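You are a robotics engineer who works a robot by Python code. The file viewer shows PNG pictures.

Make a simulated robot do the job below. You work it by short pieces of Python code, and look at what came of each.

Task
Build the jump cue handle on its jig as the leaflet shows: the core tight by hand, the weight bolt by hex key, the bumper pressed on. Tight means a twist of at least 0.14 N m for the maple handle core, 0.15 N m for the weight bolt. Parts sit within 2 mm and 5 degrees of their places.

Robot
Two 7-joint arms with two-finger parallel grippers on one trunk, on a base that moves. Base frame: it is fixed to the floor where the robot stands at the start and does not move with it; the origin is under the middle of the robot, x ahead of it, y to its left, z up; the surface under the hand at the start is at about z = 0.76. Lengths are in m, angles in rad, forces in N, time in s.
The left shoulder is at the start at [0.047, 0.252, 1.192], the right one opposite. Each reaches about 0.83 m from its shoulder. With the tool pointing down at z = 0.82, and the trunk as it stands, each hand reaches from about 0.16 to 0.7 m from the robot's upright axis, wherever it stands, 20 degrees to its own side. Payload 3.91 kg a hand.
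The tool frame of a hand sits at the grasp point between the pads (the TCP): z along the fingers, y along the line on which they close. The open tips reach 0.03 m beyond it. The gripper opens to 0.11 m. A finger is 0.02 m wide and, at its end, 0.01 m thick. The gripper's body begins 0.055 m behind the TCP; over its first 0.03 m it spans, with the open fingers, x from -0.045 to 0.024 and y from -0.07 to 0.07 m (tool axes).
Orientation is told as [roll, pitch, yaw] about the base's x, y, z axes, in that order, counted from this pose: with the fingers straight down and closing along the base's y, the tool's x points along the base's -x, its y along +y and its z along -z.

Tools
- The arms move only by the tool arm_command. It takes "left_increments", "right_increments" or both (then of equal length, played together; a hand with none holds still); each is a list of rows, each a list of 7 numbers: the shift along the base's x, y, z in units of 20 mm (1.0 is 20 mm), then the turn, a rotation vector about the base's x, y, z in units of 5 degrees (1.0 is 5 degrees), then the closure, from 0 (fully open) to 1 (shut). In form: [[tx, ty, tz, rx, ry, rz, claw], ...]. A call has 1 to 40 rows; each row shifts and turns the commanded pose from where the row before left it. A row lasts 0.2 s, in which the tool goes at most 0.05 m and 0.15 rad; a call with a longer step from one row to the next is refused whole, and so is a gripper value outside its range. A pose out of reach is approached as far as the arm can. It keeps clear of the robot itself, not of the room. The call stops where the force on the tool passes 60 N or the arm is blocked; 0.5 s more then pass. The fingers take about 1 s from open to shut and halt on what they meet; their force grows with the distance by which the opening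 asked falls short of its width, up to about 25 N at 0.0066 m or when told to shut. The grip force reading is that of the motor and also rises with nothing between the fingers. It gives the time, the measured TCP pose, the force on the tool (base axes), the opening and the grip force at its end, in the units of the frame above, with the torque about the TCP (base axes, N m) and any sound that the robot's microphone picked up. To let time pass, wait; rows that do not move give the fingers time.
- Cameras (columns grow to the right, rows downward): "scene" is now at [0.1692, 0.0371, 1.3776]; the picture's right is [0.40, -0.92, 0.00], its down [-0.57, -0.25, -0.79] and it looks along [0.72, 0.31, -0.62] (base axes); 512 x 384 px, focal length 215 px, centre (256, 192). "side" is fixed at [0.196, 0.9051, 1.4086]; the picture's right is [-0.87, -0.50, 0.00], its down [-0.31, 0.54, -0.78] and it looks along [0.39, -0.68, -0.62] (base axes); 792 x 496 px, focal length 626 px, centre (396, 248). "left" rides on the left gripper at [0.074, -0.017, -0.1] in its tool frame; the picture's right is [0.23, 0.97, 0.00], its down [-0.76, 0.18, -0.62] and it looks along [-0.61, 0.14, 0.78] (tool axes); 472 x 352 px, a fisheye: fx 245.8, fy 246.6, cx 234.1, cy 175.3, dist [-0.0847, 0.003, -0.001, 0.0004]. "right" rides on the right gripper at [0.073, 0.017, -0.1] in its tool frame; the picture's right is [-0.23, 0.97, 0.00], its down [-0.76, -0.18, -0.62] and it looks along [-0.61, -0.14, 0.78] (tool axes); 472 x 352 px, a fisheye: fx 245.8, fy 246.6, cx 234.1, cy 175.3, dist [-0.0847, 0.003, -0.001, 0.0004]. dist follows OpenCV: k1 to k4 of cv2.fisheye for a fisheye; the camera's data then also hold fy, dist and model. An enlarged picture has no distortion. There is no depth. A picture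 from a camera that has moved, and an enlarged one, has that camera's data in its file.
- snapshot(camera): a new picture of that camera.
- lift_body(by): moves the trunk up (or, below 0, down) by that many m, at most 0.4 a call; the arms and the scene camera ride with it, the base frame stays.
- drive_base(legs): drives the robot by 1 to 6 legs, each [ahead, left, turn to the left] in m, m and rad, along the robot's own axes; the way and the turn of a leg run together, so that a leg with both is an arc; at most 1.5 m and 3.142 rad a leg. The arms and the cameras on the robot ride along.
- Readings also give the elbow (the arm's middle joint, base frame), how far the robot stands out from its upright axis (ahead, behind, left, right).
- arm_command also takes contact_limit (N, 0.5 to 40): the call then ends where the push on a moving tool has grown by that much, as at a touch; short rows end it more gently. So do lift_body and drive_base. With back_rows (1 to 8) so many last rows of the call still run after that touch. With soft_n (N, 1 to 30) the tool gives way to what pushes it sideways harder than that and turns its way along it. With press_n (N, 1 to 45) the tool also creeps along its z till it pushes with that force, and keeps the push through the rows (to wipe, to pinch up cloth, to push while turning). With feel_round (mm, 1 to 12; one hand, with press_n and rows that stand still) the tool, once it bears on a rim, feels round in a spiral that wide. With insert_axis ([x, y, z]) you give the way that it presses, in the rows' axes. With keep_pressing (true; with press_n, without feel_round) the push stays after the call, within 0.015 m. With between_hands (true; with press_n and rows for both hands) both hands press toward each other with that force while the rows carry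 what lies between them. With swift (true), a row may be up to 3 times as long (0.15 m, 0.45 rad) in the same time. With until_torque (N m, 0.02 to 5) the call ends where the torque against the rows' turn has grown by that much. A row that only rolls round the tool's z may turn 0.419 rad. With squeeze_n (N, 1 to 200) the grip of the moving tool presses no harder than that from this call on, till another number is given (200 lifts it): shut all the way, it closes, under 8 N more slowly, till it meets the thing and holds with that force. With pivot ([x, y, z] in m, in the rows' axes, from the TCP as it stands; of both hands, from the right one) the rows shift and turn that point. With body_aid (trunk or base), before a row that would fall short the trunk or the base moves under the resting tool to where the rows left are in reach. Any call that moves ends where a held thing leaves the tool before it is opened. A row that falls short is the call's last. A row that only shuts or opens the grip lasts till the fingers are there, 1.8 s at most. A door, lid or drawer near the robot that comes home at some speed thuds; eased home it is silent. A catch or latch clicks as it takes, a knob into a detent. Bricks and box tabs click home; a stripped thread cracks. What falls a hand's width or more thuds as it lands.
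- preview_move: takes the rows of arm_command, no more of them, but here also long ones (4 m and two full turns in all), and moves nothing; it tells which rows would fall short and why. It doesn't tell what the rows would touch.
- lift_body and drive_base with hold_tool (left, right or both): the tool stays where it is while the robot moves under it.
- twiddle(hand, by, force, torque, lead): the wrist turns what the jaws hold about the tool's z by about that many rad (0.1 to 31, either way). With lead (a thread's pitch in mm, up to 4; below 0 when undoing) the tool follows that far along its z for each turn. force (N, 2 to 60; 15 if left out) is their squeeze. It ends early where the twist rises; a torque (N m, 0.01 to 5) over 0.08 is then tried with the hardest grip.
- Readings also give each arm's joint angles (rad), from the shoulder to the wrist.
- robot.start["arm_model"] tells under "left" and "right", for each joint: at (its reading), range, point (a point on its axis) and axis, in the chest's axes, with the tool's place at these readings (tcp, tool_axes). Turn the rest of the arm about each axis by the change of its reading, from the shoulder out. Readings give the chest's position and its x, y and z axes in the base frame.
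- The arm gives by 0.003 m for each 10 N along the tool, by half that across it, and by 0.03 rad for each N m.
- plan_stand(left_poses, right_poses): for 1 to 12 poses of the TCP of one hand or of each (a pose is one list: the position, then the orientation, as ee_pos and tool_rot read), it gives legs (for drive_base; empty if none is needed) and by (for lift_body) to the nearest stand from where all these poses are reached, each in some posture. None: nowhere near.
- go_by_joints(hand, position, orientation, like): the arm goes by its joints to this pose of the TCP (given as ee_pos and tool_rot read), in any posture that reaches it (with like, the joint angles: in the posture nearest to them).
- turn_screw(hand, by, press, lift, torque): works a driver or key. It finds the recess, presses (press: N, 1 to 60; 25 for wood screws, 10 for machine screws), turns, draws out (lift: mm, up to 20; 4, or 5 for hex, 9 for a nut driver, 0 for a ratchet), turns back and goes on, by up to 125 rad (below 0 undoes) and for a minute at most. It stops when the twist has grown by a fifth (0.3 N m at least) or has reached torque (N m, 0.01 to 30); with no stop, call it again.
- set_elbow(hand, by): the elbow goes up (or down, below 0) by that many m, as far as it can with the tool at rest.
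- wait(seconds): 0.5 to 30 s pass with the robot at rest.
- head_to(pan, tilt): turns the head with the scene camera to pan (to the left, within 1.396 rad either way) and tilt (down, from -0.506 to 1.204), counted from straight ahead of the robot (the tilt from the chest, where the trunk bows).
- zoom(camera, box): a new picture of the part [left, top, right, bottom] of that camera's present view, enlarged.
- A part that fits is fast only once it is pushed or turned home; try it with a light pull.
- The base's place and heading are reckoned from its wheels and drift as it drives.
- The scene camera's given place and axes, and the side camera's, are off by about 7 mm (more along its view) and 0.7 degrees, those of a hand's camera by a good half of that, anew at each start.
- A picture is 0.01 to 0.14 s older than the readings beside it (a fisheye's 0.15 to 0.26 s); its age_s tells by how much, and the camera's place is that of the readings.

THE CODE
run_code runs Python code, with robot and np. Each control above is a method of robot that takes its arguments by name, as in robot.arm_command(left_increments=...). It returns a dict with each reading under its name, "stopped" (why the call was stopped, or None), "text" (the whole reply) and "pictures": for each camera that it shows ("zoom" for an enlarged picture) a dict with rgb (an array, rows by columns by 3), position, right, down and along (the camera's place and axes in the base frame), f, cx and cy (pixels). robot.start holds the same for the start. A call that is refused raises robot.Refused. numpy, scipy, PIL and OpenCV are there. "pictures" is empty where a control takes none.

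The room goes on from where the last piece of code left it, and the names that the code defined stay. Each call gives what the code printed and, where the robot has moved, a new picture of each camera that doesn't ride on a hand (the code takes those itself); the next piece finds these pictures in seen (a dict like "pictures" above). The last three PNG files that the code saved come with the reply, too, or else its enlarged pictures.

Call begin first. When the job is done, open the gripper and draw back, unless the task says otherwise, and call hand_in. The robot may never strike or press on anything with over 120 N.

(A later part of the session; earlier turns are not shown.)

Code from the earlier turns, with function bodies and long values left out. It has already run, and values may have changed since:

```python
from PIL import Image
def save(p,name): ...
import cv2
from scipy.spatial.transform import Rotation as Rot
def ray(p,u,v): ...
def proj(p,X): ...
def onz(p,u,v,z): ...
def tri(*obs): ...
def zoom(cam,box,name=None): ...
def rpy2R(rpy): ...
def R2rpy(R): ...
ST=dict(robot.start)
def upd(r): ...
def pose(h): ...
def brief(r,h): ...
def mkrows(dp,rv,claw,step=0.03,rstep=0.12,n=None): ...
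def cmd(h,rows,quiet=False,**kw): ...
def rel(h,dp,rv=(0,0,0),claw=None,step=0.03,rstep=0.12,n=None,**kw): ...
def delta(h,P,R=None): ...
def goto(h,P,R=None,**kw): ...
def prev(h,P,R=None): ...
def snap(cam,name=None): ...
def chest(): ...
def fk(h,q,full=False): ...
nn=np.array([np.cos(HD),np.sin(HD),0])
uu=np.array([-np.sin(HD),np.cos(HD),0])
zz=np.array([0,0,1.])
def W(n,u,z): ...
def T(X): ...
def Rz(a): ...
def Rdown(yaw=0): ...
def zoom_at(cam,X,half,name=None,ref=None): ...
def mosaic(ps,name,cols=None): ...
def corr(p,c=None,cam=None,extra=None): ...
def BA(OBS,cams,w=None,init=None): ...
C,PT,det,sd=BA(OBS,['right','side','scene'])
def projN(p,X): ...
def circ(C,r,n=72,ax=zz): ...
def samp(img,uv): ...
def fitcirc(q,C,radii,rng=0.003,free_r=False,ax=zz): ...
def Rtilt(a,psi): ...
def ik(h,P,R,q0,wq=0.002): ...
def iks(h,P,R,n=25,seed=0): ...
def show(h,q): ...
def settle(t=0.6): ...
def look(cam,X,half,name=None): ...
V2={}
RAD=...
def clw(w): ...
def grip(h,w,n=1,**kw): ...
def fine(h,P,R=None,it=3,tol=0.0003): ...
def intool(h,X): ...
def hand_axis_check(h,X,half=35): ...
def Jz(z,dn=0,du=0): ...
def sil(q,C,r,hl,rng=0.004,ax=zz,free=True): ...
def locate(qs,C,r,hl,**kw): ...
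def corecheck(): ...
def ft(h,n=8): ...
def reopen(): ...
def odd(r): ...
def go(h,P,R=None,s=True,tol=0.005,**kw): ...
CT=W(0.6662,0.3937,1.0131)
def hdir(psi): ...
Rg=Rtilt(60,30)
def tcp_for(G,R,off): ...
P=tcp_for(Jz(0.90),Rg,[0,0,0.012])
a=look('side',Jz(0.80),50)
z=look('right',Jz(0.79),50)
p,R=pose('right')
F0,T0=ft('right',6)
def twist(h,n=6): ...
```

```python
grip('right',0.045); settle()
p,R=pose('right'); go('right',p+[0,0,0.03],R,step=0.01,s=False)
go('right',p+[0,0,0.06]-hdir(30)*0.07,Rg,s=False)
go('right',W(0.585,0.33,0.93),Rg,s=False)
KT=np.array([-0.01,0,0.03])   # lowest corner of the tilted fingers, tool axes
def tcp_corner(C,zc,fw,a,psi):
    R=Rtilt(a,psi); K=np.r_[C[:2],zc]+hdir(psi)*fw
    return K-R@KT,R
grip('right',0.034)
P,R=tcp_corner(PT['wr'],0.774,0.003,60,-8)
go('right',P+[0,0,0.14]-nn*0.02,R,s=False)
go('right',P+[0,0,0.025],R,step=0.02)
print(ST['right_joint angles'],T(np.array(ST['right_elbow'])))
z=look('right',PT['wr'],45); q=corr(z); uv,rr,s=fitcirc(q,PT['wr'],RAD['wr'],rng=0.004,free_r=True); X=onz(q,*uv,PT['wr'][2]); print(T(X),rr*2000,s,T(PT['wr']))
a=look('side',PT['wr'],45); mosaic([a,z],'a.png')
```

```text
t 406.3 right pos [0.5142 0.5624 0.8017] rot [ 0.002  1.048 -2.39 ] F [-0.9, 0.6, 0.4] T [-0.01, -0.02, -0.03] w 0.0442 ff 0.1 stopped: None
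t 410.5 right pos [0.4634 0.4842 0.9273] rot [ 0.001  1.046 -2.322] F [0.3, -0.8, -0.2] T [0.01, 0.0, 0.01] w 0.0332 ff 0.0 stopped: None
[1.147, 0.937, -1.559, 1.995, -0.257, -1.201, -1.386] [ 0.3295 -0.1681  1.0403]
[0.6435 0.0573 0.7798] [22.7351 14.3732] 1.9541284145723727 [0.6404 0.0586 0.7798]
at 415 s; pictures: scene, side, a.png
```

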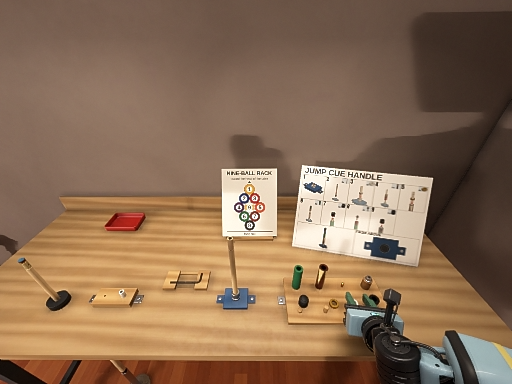

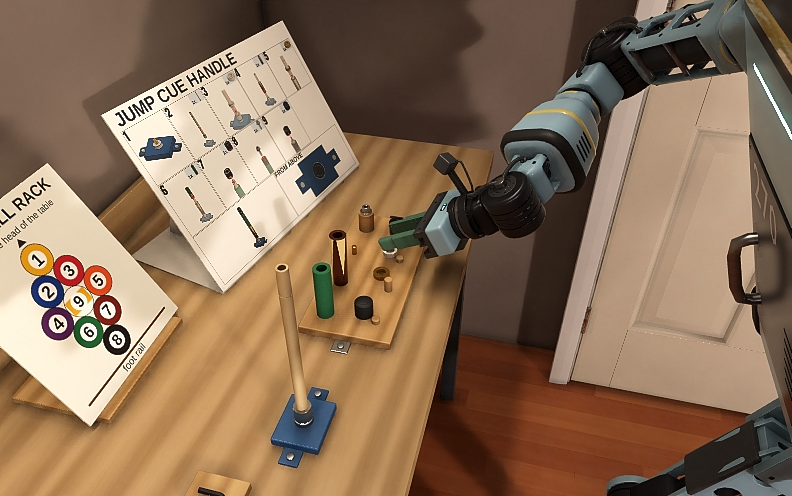

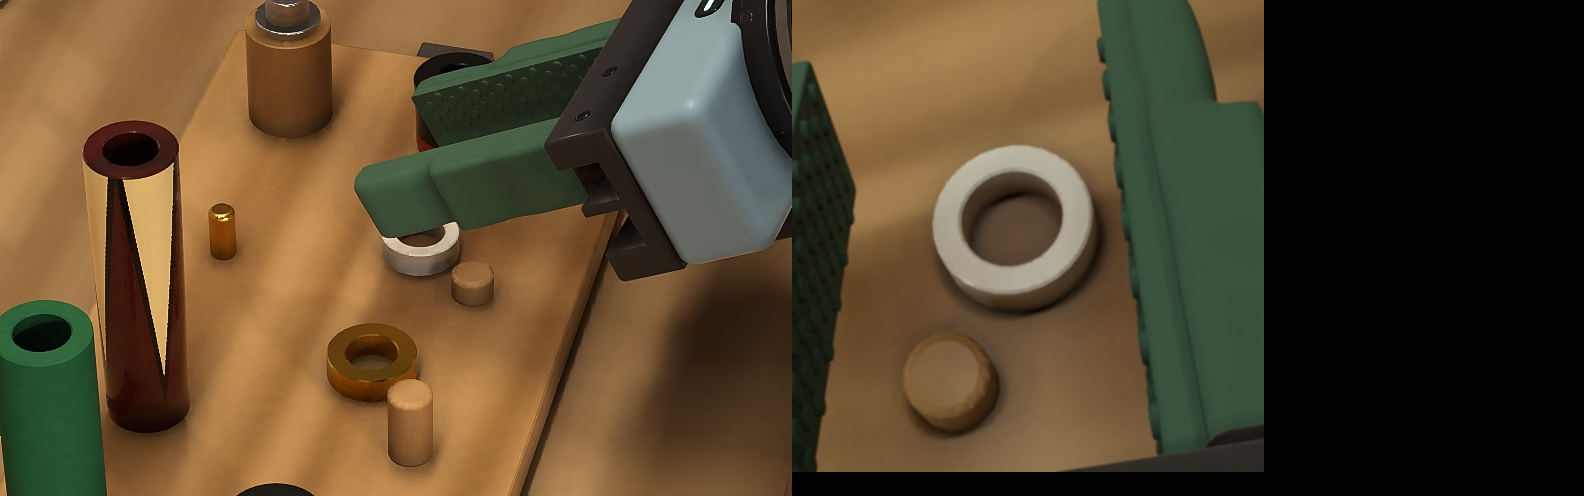

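```python
def totool(q,h,u,v,axis,val):
    p,R=q['pose']; o,d=ray(q,u,v); o=R.T@(o-p); d=R.T@d
    return o+d*(val-o[axis])/d[axis]
for qq in (q,z):
    for uv in [(16,62),(64,190)]: print(totool(qq,'right',*uv,1,-0.0166))
print(intool('right',X),intool('right',PT['wr']))
# overlay of the nominal finger outline
def overlay(q,pts,name=None,col=(255,0,0)):
    im=np.asarray(q['rgb']).astype(np.uint8).copy()
    for P_ in pts:
        uv=projN(q,np.array(P_)); cv2.polylines(im,[np.round((uv-0.5)*16).astype(np.int32)],False,col,1,cv2.LINE_AA,4)
    if name: Image.fromarray(im).save(name)
    return im
def fingerlines(h,w=None):
    p,R=pose(h); w=ST[h+'_width'] if w is None else w
    return [[p+R@np.array([x,s*w/2,zv]) for x,zv in [(0.01,-0.04),(0.01,0.03),(-0.01,0.03),(-0.01,-0.04)]] for s in(-1,1)]
z=look('right',pose('right')[0]+pose('right')[1]@[0,0,0.015],70)
mosaic([overlay(corr(a),fingerlines('right')),overlay(corr(z),fingerlines('right'))],'a.png')
```

```text
[ 0.0122 -0.0166  0.0287]
[-0.0068 -0.0166  0.029 ]
[ 0.0154 -0.0166  0.0207]
[-0.0022 -0.0166  0.0215]
[-0.024   0.0001  0.0406] [-0.0255 -0.0007  0.0378]
at 415 s; pictures: a.png
```

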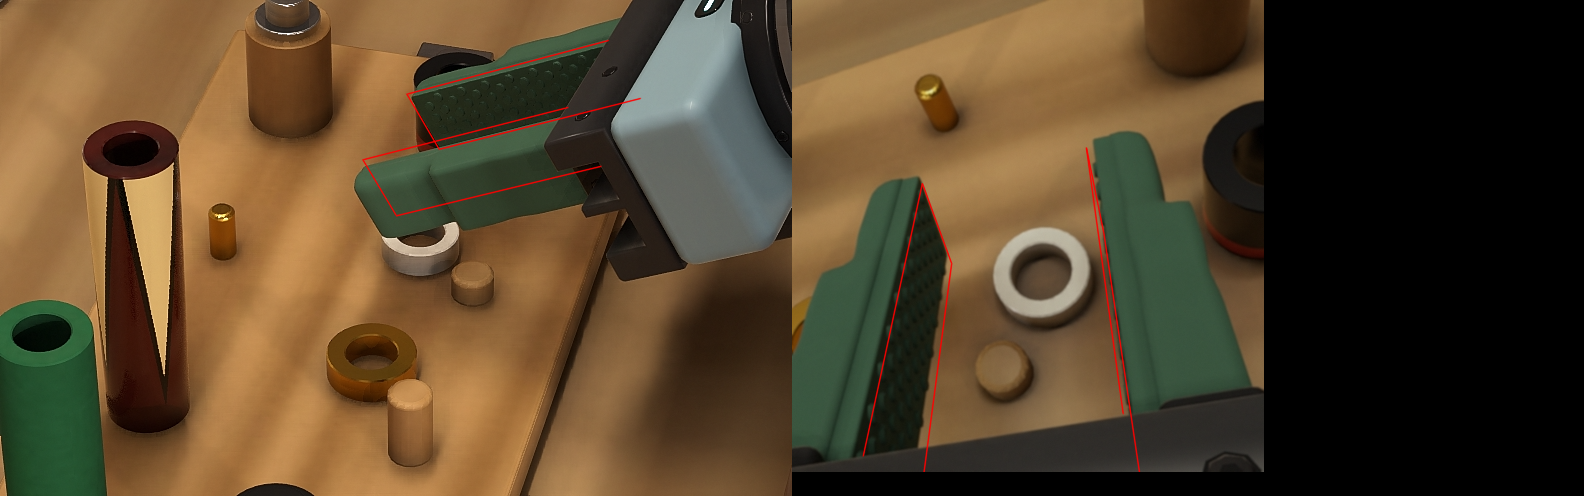

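```python
Xw=W(0.643,0.0575,0.7798)
P,R=tcp_corner(Xw,0.774,0.0035,60,-8)
go('right',P+[0,0,0.008],R,step=0.006)
r=rel('right',[0,0,-0.014],step=0.001,contact_limit=2.5); settle(); p,R=pose('right'); print('corner',T(p+R@KT))
z=look('right',Xw,55); a=look('side',Xw,42); mosaic([overlay(corr(a),fingerlines('right')),overlay(corr(z),fingerlines('right'))],'a.png')
```

```text
t 419.3 right pos [0.582  0.2397 0.797 ] rot [-0.001  1.046 -2.99 ] F [0.3, -0.8, 0.9] T [-0.04, -0.03, -0.01] w 0.0338 ff 0.0 stopped: stopped in row 11 (right hand): the force on the tool changed by as much as was asked; the commanded pose now lies on the row's line, as far along as the tool got
corner [0.6472 0.0579 0.7733]
at 420 s; pictures: scene, side, a.png
```

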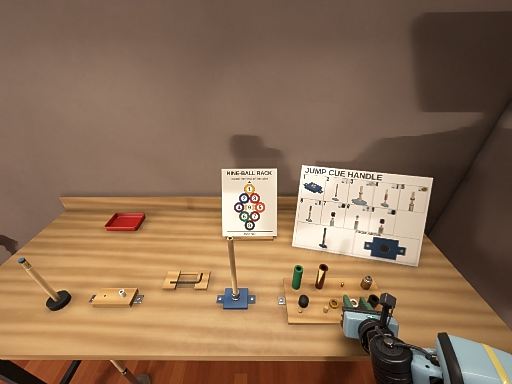

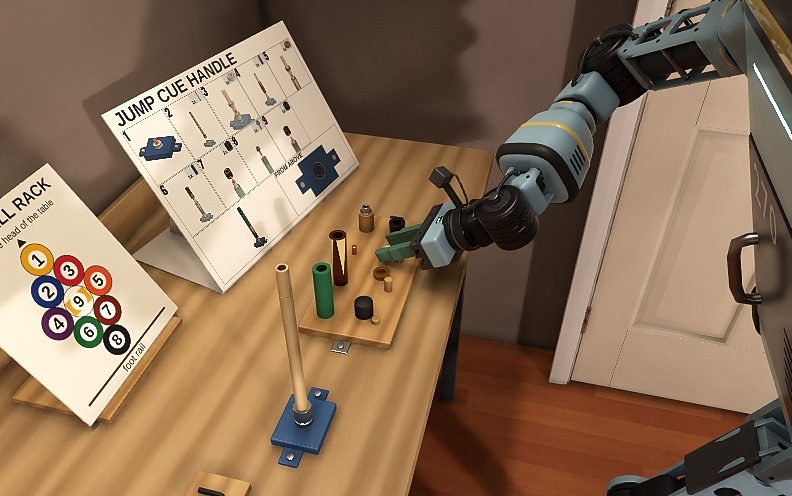

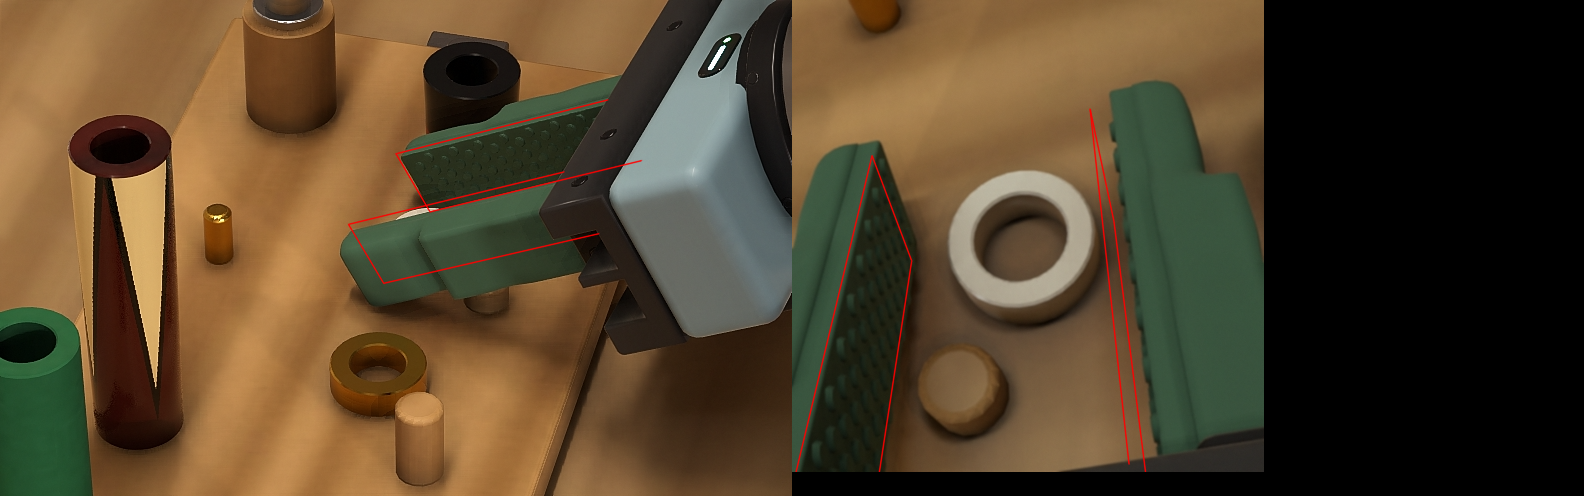

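```python
rows_=[]
for k,v in list(V2.items())+[('z',z)]:
    p,R=v['pose']; A=np.array([v['right'],v['down'],v['along']]).T
    rows_.append((R.T@(v['position']-p),Rot.from_matrix(R.T@A).as_rotvec()))
    print(k,rows_[-1][0]*1000,rows_[-1][1])
```

```text
a [ 74.948   17.2964 -99.9184] [-0.4783 -0.603   1.7232]
b [  74.3238   16.5381 -100.0108] [-0.4808 -0.6037  1.7228]
c [ 73.0968  15.9722 -98.7723] [-0.4785 -0.6047  1.7257]
d [  74.3468   16.6668 -100.2739] [-0.4778 -0.6038  1.7239]
e [ 71.9166  18.0952 -99.8181] [-0.4786 -0.6004  1.724 ]
f [ 74.3115  16.8002 -99.8316] [-0.478  -0.6027  1.7212]
g [ 73.5075  17.6772 -98.4532] [-0.4762 -0.6031  1.7252]
h [ 74.3349  17.4493 -98.9738] [-0.4772 -0.6039  1.7222]
i [ 73.5984  16.6272 -99.0183] [-0.4792 -0.6019  1.7243]
z [ 74.2165  18.847  -99.7924] [-0.4792 -0.604   1.724 ]
at 420 s; pictures: none, as the robot has not moved
```

```python
HE={'right':(np.mean([r_[0] for r_ in rows_],0),Rot.from_rotvec(np.mean([r_[1] for r_ in rows_],0)).as_matrix())}
def handq(p):
    """the picture, placed by the fixed camera mount and the tool pose read with it"""
    P_,R_=p['pose']; t,A=HE[p['cam']]; q=dict(p); q['position']=P_+R_@t; q['right'],q['down'],q['along']=(R_@A).T
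    return corr(q)
p,R=pose('right'); rel('right',np.array([0,0,0.001])+R[:,1]*0.001,quiet=True); settle()
def close(h,w,sq=200):
    cmd(h,[[0,0,0,0,0,0,clw(x)] for x in np.arange(w+0.007,w-0.008,-0.002)]+[[0,0,0,0,0,0,1.0]]*2,squeeze_n=sq)
close('right',0.0225)
rel('right',[0,0,0.03],step=0.006); settle(); brief(ST,'right')
p,R=pose('right'); Xg=p+R@KT+np.array([0,0,0.0055])-hdir(-8)*0.003
z=look('right',Xg,45); q=handq(z); uv,rr,s=fitcirc(q,Xg,RAD['wr'],rng=0.005,free_r=True); X=onz(q,*uv,Xg[2]); print(intool('right',X),rr*2000,s)
a=look('side',Xg,42); mosaic([a,z],'a.png')
```

```text
t 423.5 right pos [0.5827 0.2384 0.7987] rot [-0.003  1.046 -2.991] F [-0.1, 0.6, 0.0] T [0.04, 0.04, 0.0] w 0.0218 ff 23.8 stopped: None
t 424.8 right pos [0.5811 0.2379 0.8281] rot [-0.003  1.046 -2.991] F [0.1, 0.9, -0.1] T [0.01, 0.0, -0.03] w 0.0218 ff 24.7 stopped: None
t 425.4 right pos [0.5814 0.2378 0.8278] rot [-0.003  1.046 -2.991] F [-0.4, 0.2, 1.0] T [0.01, -0.03, 0.01] w 0.0218 ff 24.4 stopped: None
[-0.0068  0.0006  0.0245] [23.005  14.6431] 1.2874973452783942
at 425 s; pictures: scene, side, a.png
```

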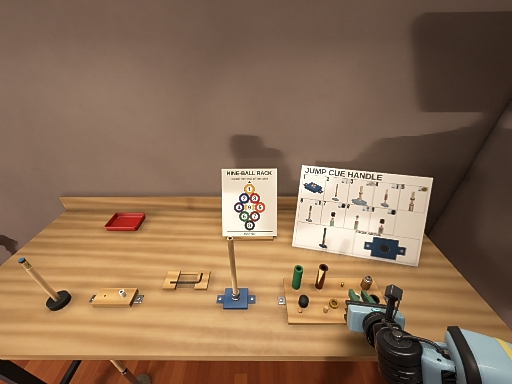

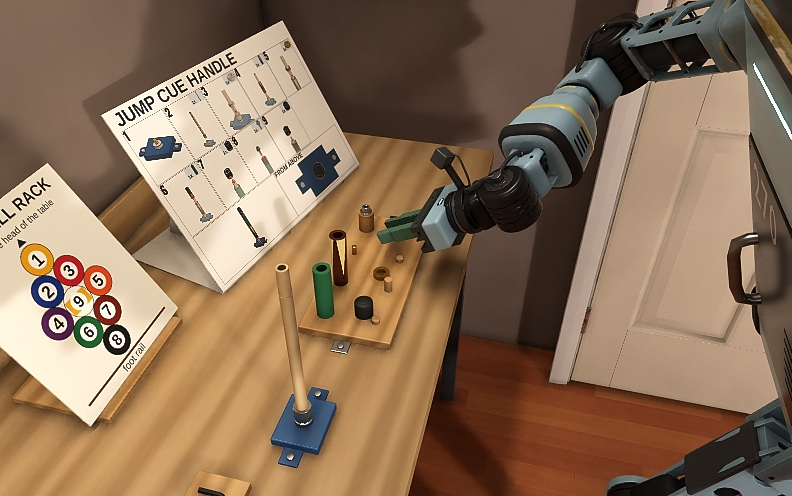

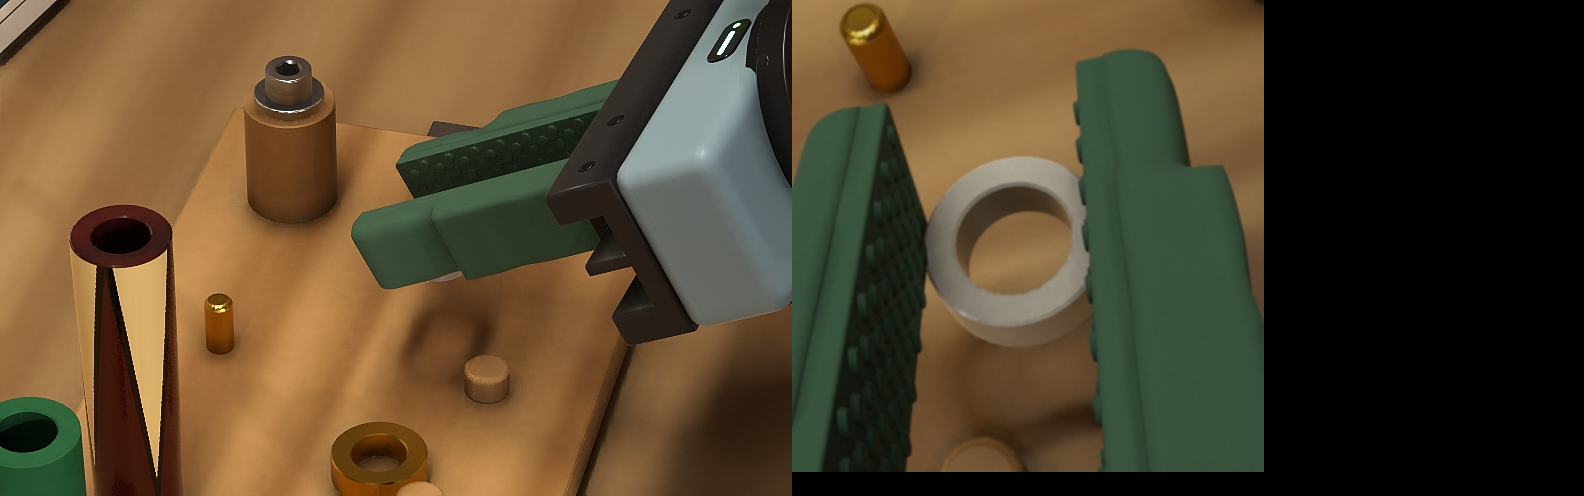

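```python
held_top=intool('right',X); HGT=0.008
def put_pose(zbot,R,dxy=np.zeros(3)):
    return np.r_[CT[:2],zbot+HGT]+dxy-R@held_top
go('right',W(0.615,0.07,0.93),Rtilt(60,0),s=False)
go('right',W(0.63,0.25,1.05),Rtilt(60,25),s=False)
go('right',put_pose(1.045,Rg),Rg,s=False)
go('right',put_pose(1.021,Rg),Rg,step=0.008)
print(ST['right_joint angles'],T(np.array(ST['right_elbow'])))
def drawfit(q,items):
    return overlay(q,[np.vstack([circ(C_,r_),circ(C_,r_)[:1]]) for C_,r_ in items])
p,R=pose('right'); z=look('right',p+R@held_top-zz*0.008,35); q=handq(z)
a=look('side',CT+zz*0.01,42)
mosaic([overlay(corr(a),fingerlines('right')),z,drawfit(q,[(CT,0.0066),(p+R@held_top,0.0072),(p+R@held_top-zz*HGT,0.0072)])],'a.png')
```

```text
[1.684, 0.356, -1.478, 1.969, 0.408, -1.196, -1.92] [ 0.4864 -0.0048  1.1193]
at 432 s; pictures: scene, side
```

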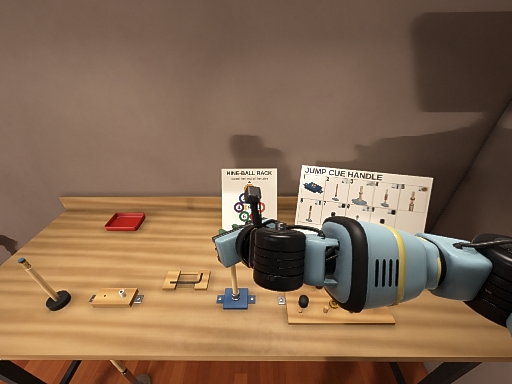

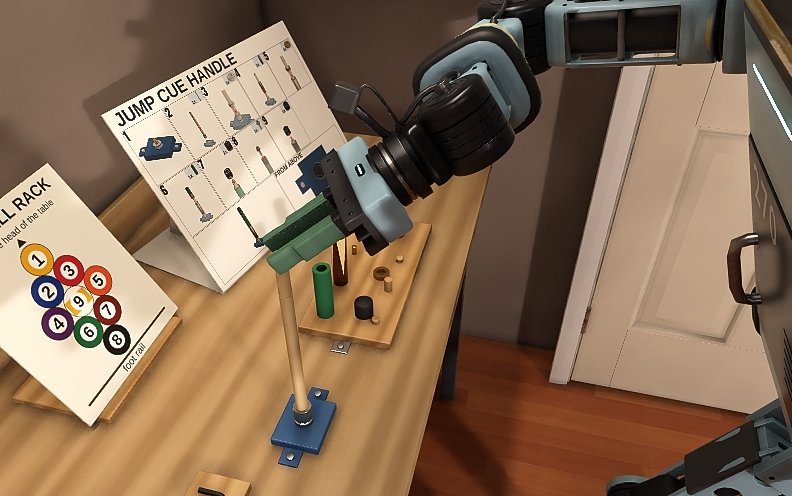

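```python
mosaic([z,drawfit(q,[(CT,0.0066),(p+R@held_top,0.0072),(p+R@held_top-zz*HGT,0.0072)])],'a.png')
Image.fromarray(overlay(corr(a),fingerlines('right'))).save('b.png')
```

```text
at 432 s; pictures: a.png, b.png
```

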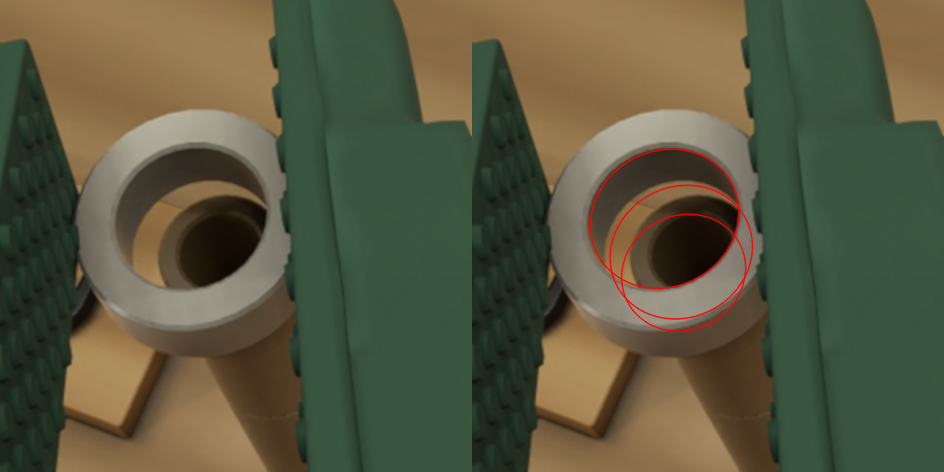

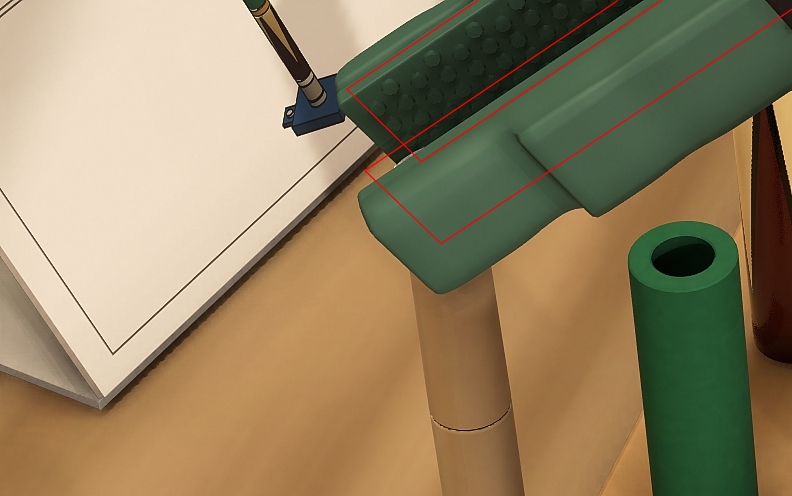

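```python
def core_via_hand(name='a.png',zc=None):
    p,R=pose('right'); z=look('right',p+R@held_top-zz*HGT,35); q=handq(z)
    C0=np.r_[(p+R@held_top)[:2],CT[2] if zc is None else zc]
    uv,rr,s=fitcirc(q,C0,[0.0066,0.0042],rng=0.003); X=onz(q,*uv,C0[2]); d=X-(p+R@held_top); 
    h=R[:,2]*[1,1,0]; h/=np.linalg.norm(h)
    print('core - part: fwd %.1f lat %.1f gap %.1f'%(d@h*1000,d@R[:,1]*1000,(-d[2]-HGT)*1000),'score %.2f'%s)
    mosaic([z,drawfit(q,[(X,0.0066),(X,0.0042),(p+R@held_top,0.0075),(p+R@held_top-zz*HGT,0.0075)])],name)
    return d*[1,1,0]
d=core_via_hand()
rel('right',d*0.8+[0,0,-0.003],quiet=True,n=2); settle(); d=core_via_hand('b.png')
```

```text
core - part: fwd 3.4 lat 0.0 gap 8.4 score 1.03
core - part: fwd 0.9 lat -0.1 gap 5.0 score 1.05
at 433 s; pictures: scene, side, a.png, b.png
```

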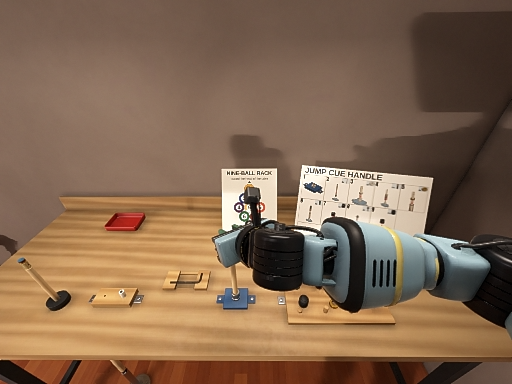

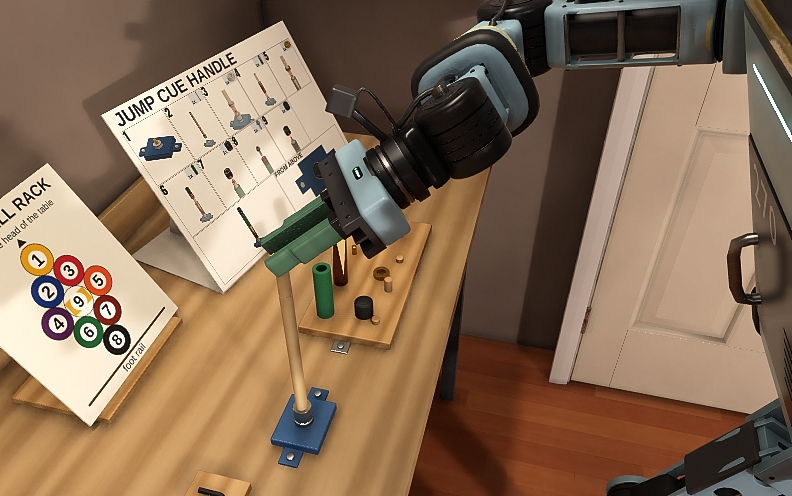

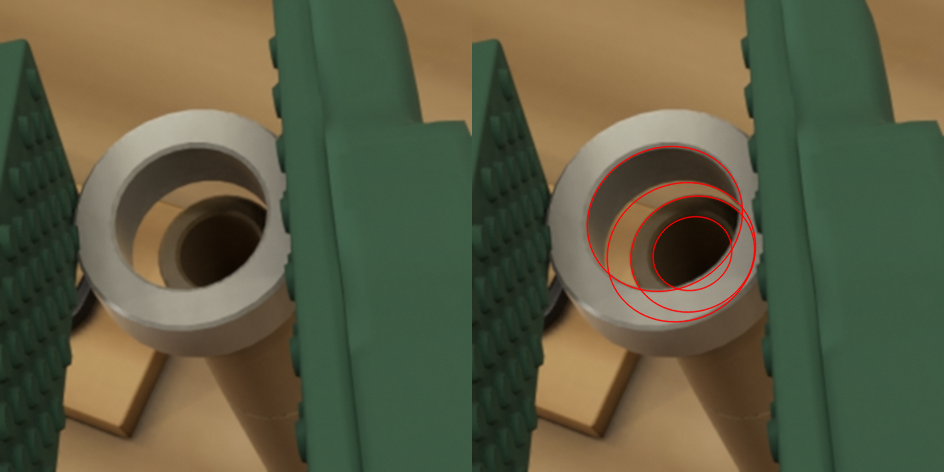

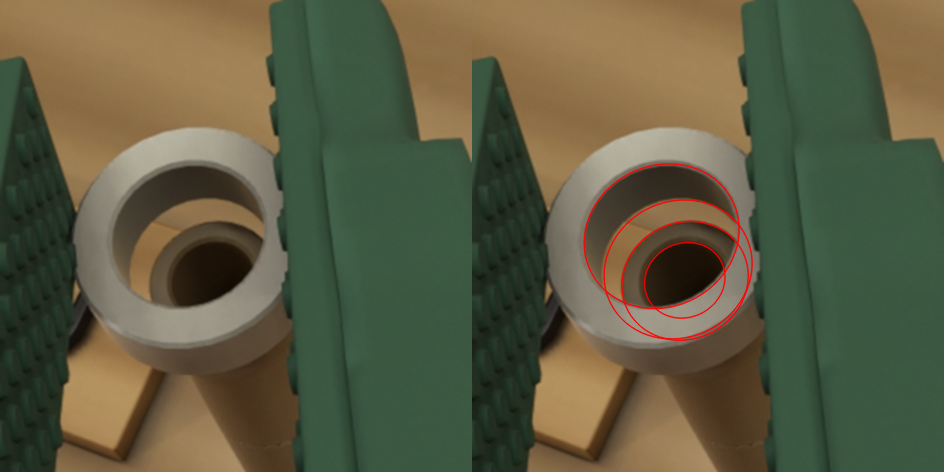

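```python
r=rel('right',[0,0,-0.003],n=3,contact_limit=2.5); settle(); d=core_via_hand('a.png')
if not r['stopped']:
    r=rel('right',d*0.6+[0,0,-0.001],quiet=True)
    r=rel('right',[0,0,-0.012],step=0.001,contact_limit=2.5); settle(); brief(ST,'right'); d=core_via_hand('b.png')
```

```text
t 434.0 right pos [0.5126 0.5578 1.0414] rot [-0.004  1.046 -2.326] F [0.2, 0.8, -0.2] T [0.02, 0.0, 0.02] w 0.0218 ff 23.8 stopped: None
core - part: fwd 1.3 lat -0.2 gap 2.1 score 1.29
t 437.8 right pos [0.5135 0.5585 1.0273] rot [-0.003  1.044 -2.327] F [-0.7, -0.5, 0.4] T [-0.02, 0.02, 0.0] w 0.0218 ff 24.5 stopped: None
t 438.4 right pos [0.5136 0.5585 1.0273] rot [-0.003  1.044 -2.327] F [0.0, 0.4, 0.0] T [0.0, -0.01, 0.0] w 0.0218 ff 24.4 stopped: None
core - part: fwd -0.1 lat 0.1 gap -12.0 score 1.51
at 438 s; pictures: scene, side, a.png, b.png
```

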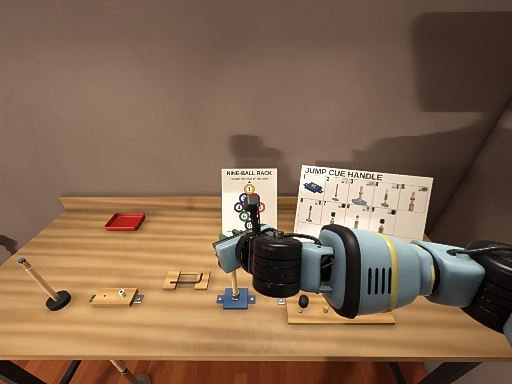

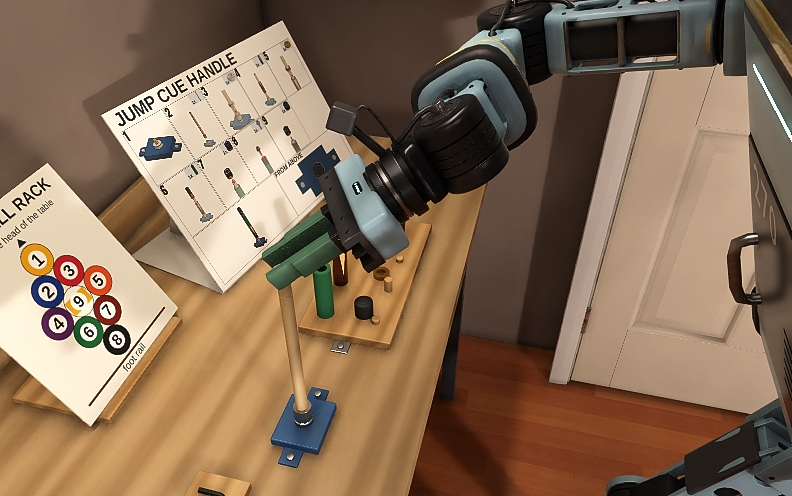

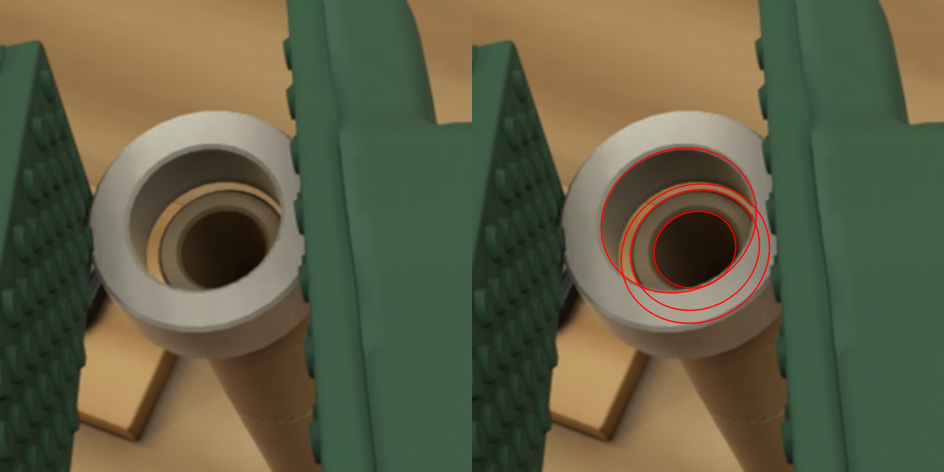

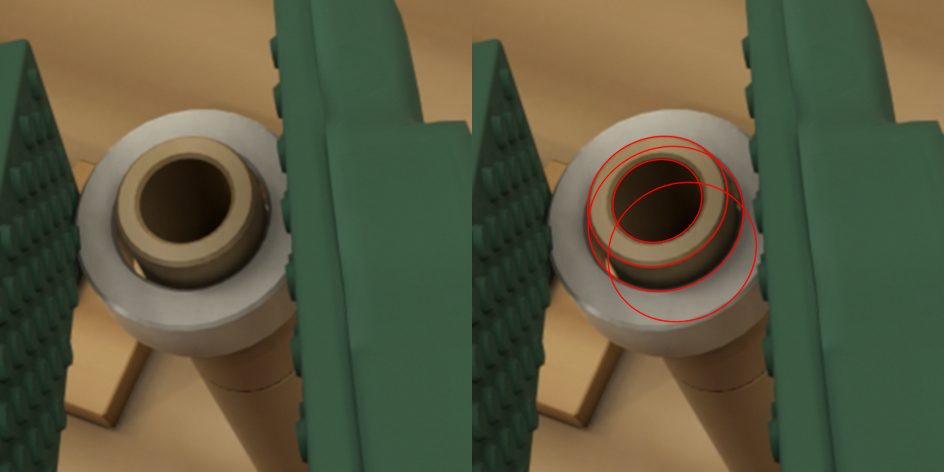

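```python
def partbot(): 
    p,R=pose('right'); return (p+R@held_top)[2]-HGT
def slide(ztarget,seg=0.02,lim=5.0):
    stops=0
    while partbot()>ztarget+0.004:
        dz=min(seg,partbot()-ztarget-0.003)
        r=rel('right',[0,0,-dz],step=0.004,contact_limit=lim,quiet=True); r2=settle(0.5); F=np.array(r2['right_mean force'])
        print('bot %.4f'%partbot(),T(pose('right')[0]),'F',T(F),'stop' if r['stopped'] else '',ST['right_width'])
        if np.hypot(*F[:2])>0.8: rel('right',F*[1,1,0]*0.0002,quiet=True)
        if r['stopped']:
            stops+=1
            if stops>=3 or partbot()<ztarget+0.006: break
slide(0.797)
r=rel('right',[0,0,-0.008],step=0.001,contact_limit=3.0); settle(); print(partbot(),ST['right_mean force'])
p,R=pose('right'); z=look('right',p+R@held_top-zz*HGT,45); a=look('side',Jz(0.80),42); mosaic([a,z],'a.png')
```

```text
bot 0.9815 [0.6523 0.3856 1.0077] F [-0.2432 -0.3547 -0.16  ]  0.0218
bot 0.9626 [0.6527 0.3855 0.9888] F [-0.3082 -0.2933  0.05  ]  0.0218
bot 0.9408 [0.653  0.3847 0.967 ] F [-0.1734 -0.0206 -0.07  ]  0.0218
bot 0.9219 [0.653  0.3848 0.9481] F [-0.338   0.4367  0.67  ]  0.0218
bot 0.9013 [0.6542 0.3845 0.9274] F [-0.0603  0.0078  0.06  ]  0.0218
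bot 0.8818 [0.6531 0.3844 0.9079] F [ 0.1479  0.1433 -0.01  ]  0.0218
bot 0.8610 [0.6521 0.3858 0.8872] F [-0.1295 -1.6012  0.43  ]  0.0218
bot 0.8411 [0.6538 0.3869 0.8672] F [-0.0021 -0.8352 -0.04  ]  0.0218
bot 0.8210 [0.6527 0.3847 0.8472] F [-0.1134 -2.4106  0.65  ]  0.0218
bot 0.8006 [0.6516 0.3848 0.8268] F [0.6617 1.8057 0.44  ]  0.0218
t 460.3 right pos [0.5144 0.5575 0.8244] rot [-0.002  1.047 -2.327] F [0.2, 0.4, 1.1] T [-0.01, -0.03, -0.03] w 0.0218 ff 24.6 stopped: stopped in row 6 (right hand): the force on the tool changed by as much as was asked; the commanded pose now lies on the row's line, as far along as the tool got
0.7982327991964642 [-0.24, 0.16, 0.4]
at 461 s; pictures: scene, side, a.png
```

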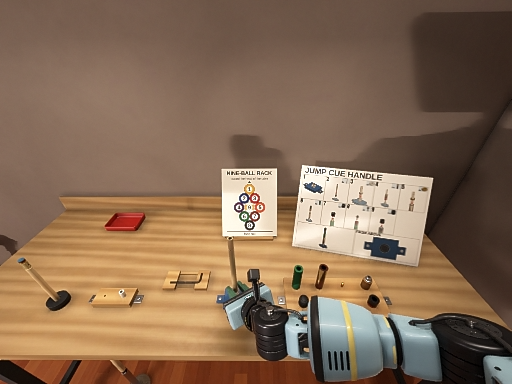

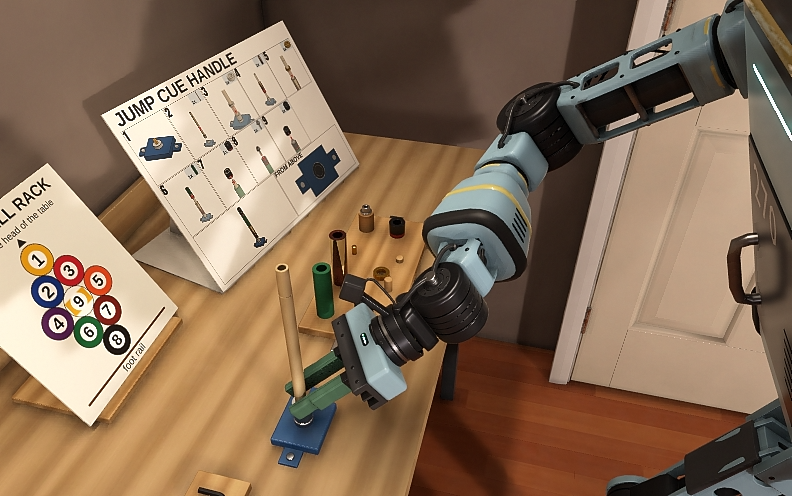

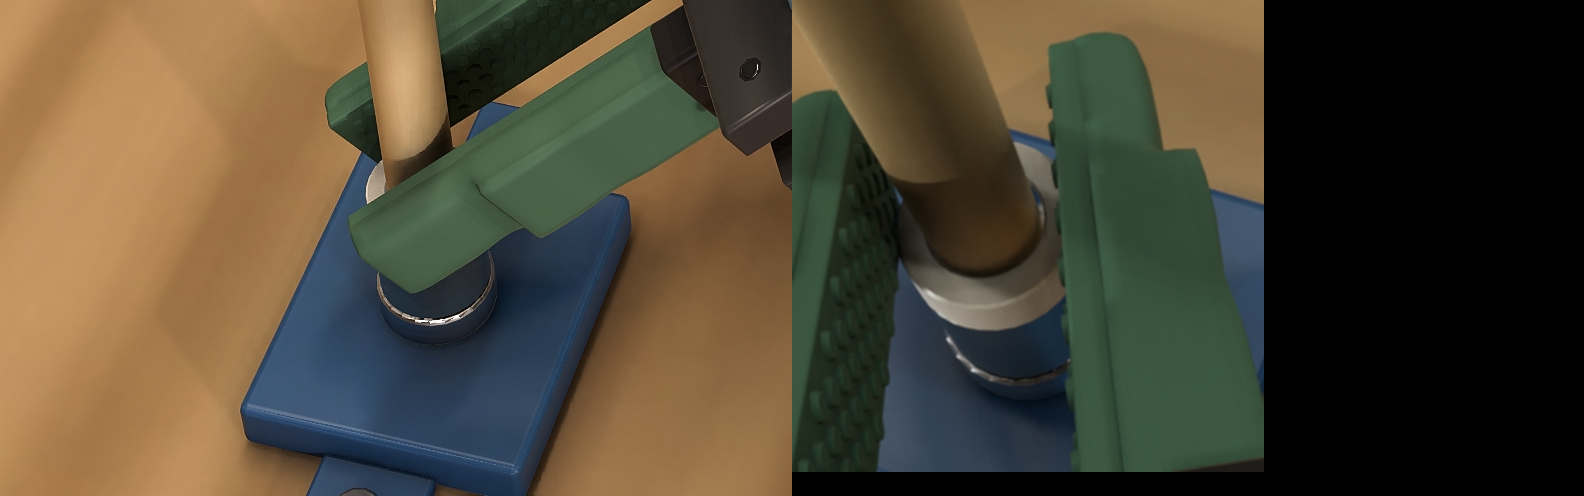

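```python
def release_back(psi=30,w=0.045):
    grip('right',w); settle(0.5)
    p,R=pose('right'); go('right',p-hdir(psi)*0.06+[0,0,0.02],R,step=0.015,s=False)
release_back()
a=look('side',Jz(0.80),42); save(a,'b.png')
go('right',W(0.585,0.33,0.93),Rg,s=False)
def side_approach(C,gz,psi=0,w=0.042):
    R=Rtilt(60,psi); P=tcp_for(np.r_[C[:2],gz],R,[0,0,0.012]); 
    go('right',P-hdir(psi)*0.06+[0,0,0.08],R,s=False,claw=clw(w))
    go('right',P-hdir(psi)*0.045+[0,0,0.02],R,step=0.02)
    return P,R
P,R=side_approach(PT['fore'],0.826)
z=look('right',PT['fore']-zz*0.01,55); q=handq(z); uv,rr,s=fitcirc(q,PT['fore'],[0.0125,0.0073],rng=0.004,free_r=True); X=onz(q,*uv,PT['fore'][2]); print(T(X),rr*2000,s,T(PT['fore']))
a=look('side',PT['fore']-zz*0.03,50); mosaic([a,drawfit(q,[(X,0.0125)])],'a.png')
```

```text
t 461.5 right pos [0.5144 0.5575 0.8244] rot [-0.002  1.047 -2.327] F [0.6, -0.5, 0.3] T [-0.01, -0.01, 0.01] w 0.0443 ff 0.1 stopped: None
[0.7029 0.1416 0.8613] [24.8846 14.2801] 1.9255595160700847 [0.6976 0.1421 0.8613]
at 468 s; pictures: scene, side, b.png, a.png
```

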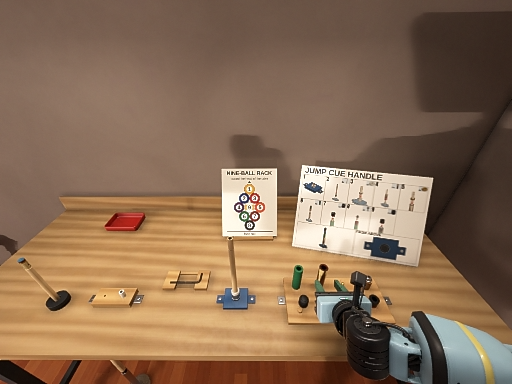

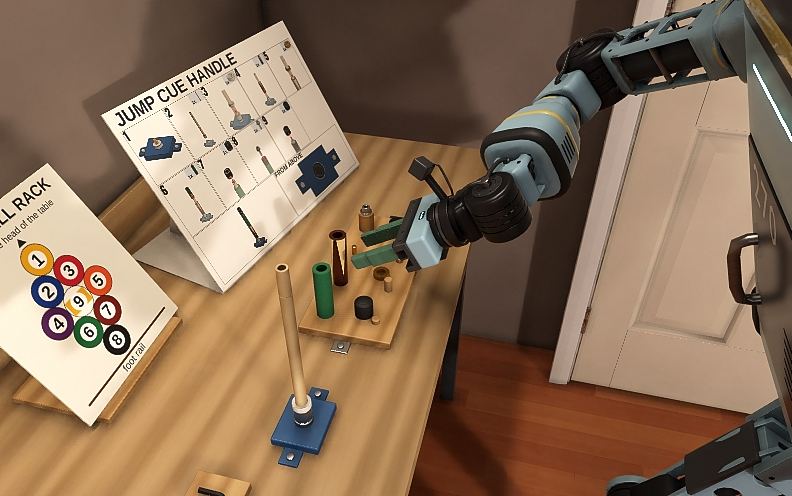

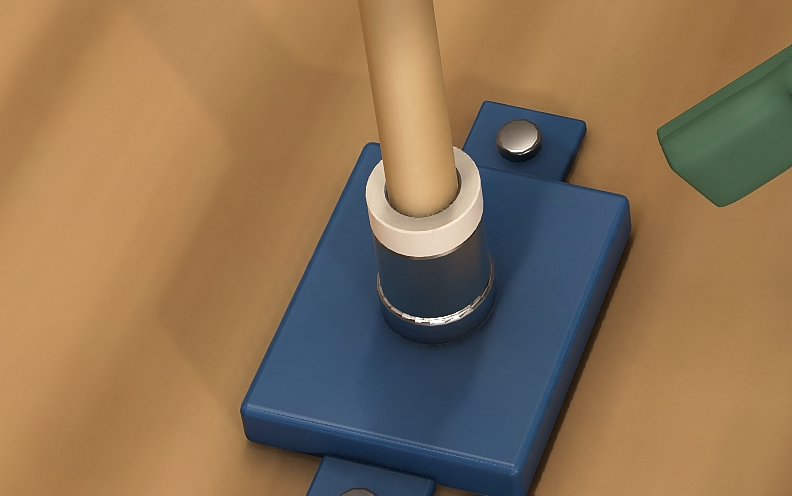

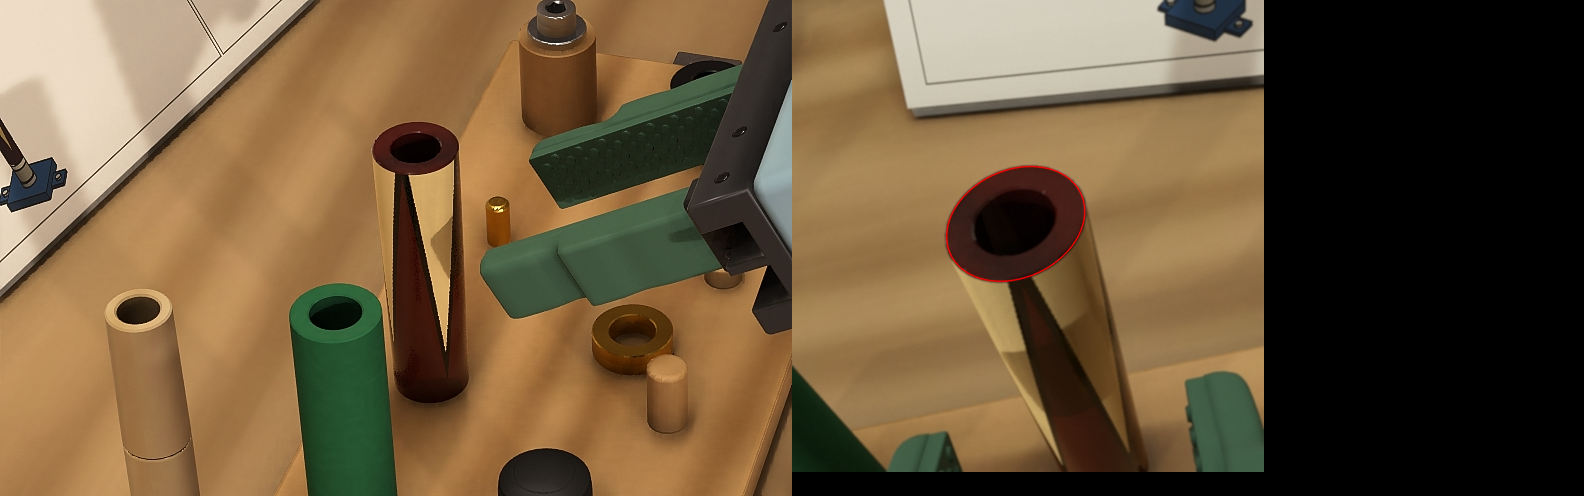

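```python
def side_pick(P,R,w,lift=0.05):
    go('right',P,R,step=0.008)
    close('right',w); settle(0.5); print(ST['right_mean force'],ST['right_width'])
    p0,_=pose('right')
    r=rel('right',[0,0,lift],step=0.005,contact_limit=6); settle(); brief(ST,'right')
    return p0
p0=side_pick(P+nn*0.001,R,0.0238,0.06)
p,R=pose('right'); Xg=PT['fore']+(p-p0)
z=look('right',Xg-zz*0.02,60); a=look('side',Xg-zz*0.07,60); mosaic([a,z],'a.png')
```

```text
t 472.9 right pos [0.6177 0.3348 0.8322] rot [ 0.004  1.042 -2.843] F [-0.3, 0.3, 0.6] T [-0.02, 0.0, -0.01] w 0.0234 ff 24.3 stopped: None
[0.2, 0.61, 0.04] 0.0234
t 476.2 right pos [0.6165 0.3342 0.8927] rot [ 0.005  1.04  -2.844] F [0.0, -0.6, -0.1] T [-0.02, -0.03, 0.02] w 0.0234 ff 23.7 stopped: None
t 476.8 right pos [0.6167 0.3343 0.8926] rot [ 0.004  1.041 -2.843] F [0.1, -0.6, 0.1] T [0.01, -0.02, 0.05] w 0.0234 ff 24.1 stopped: None
at 477 s; pictures: scene, side, a.png
```

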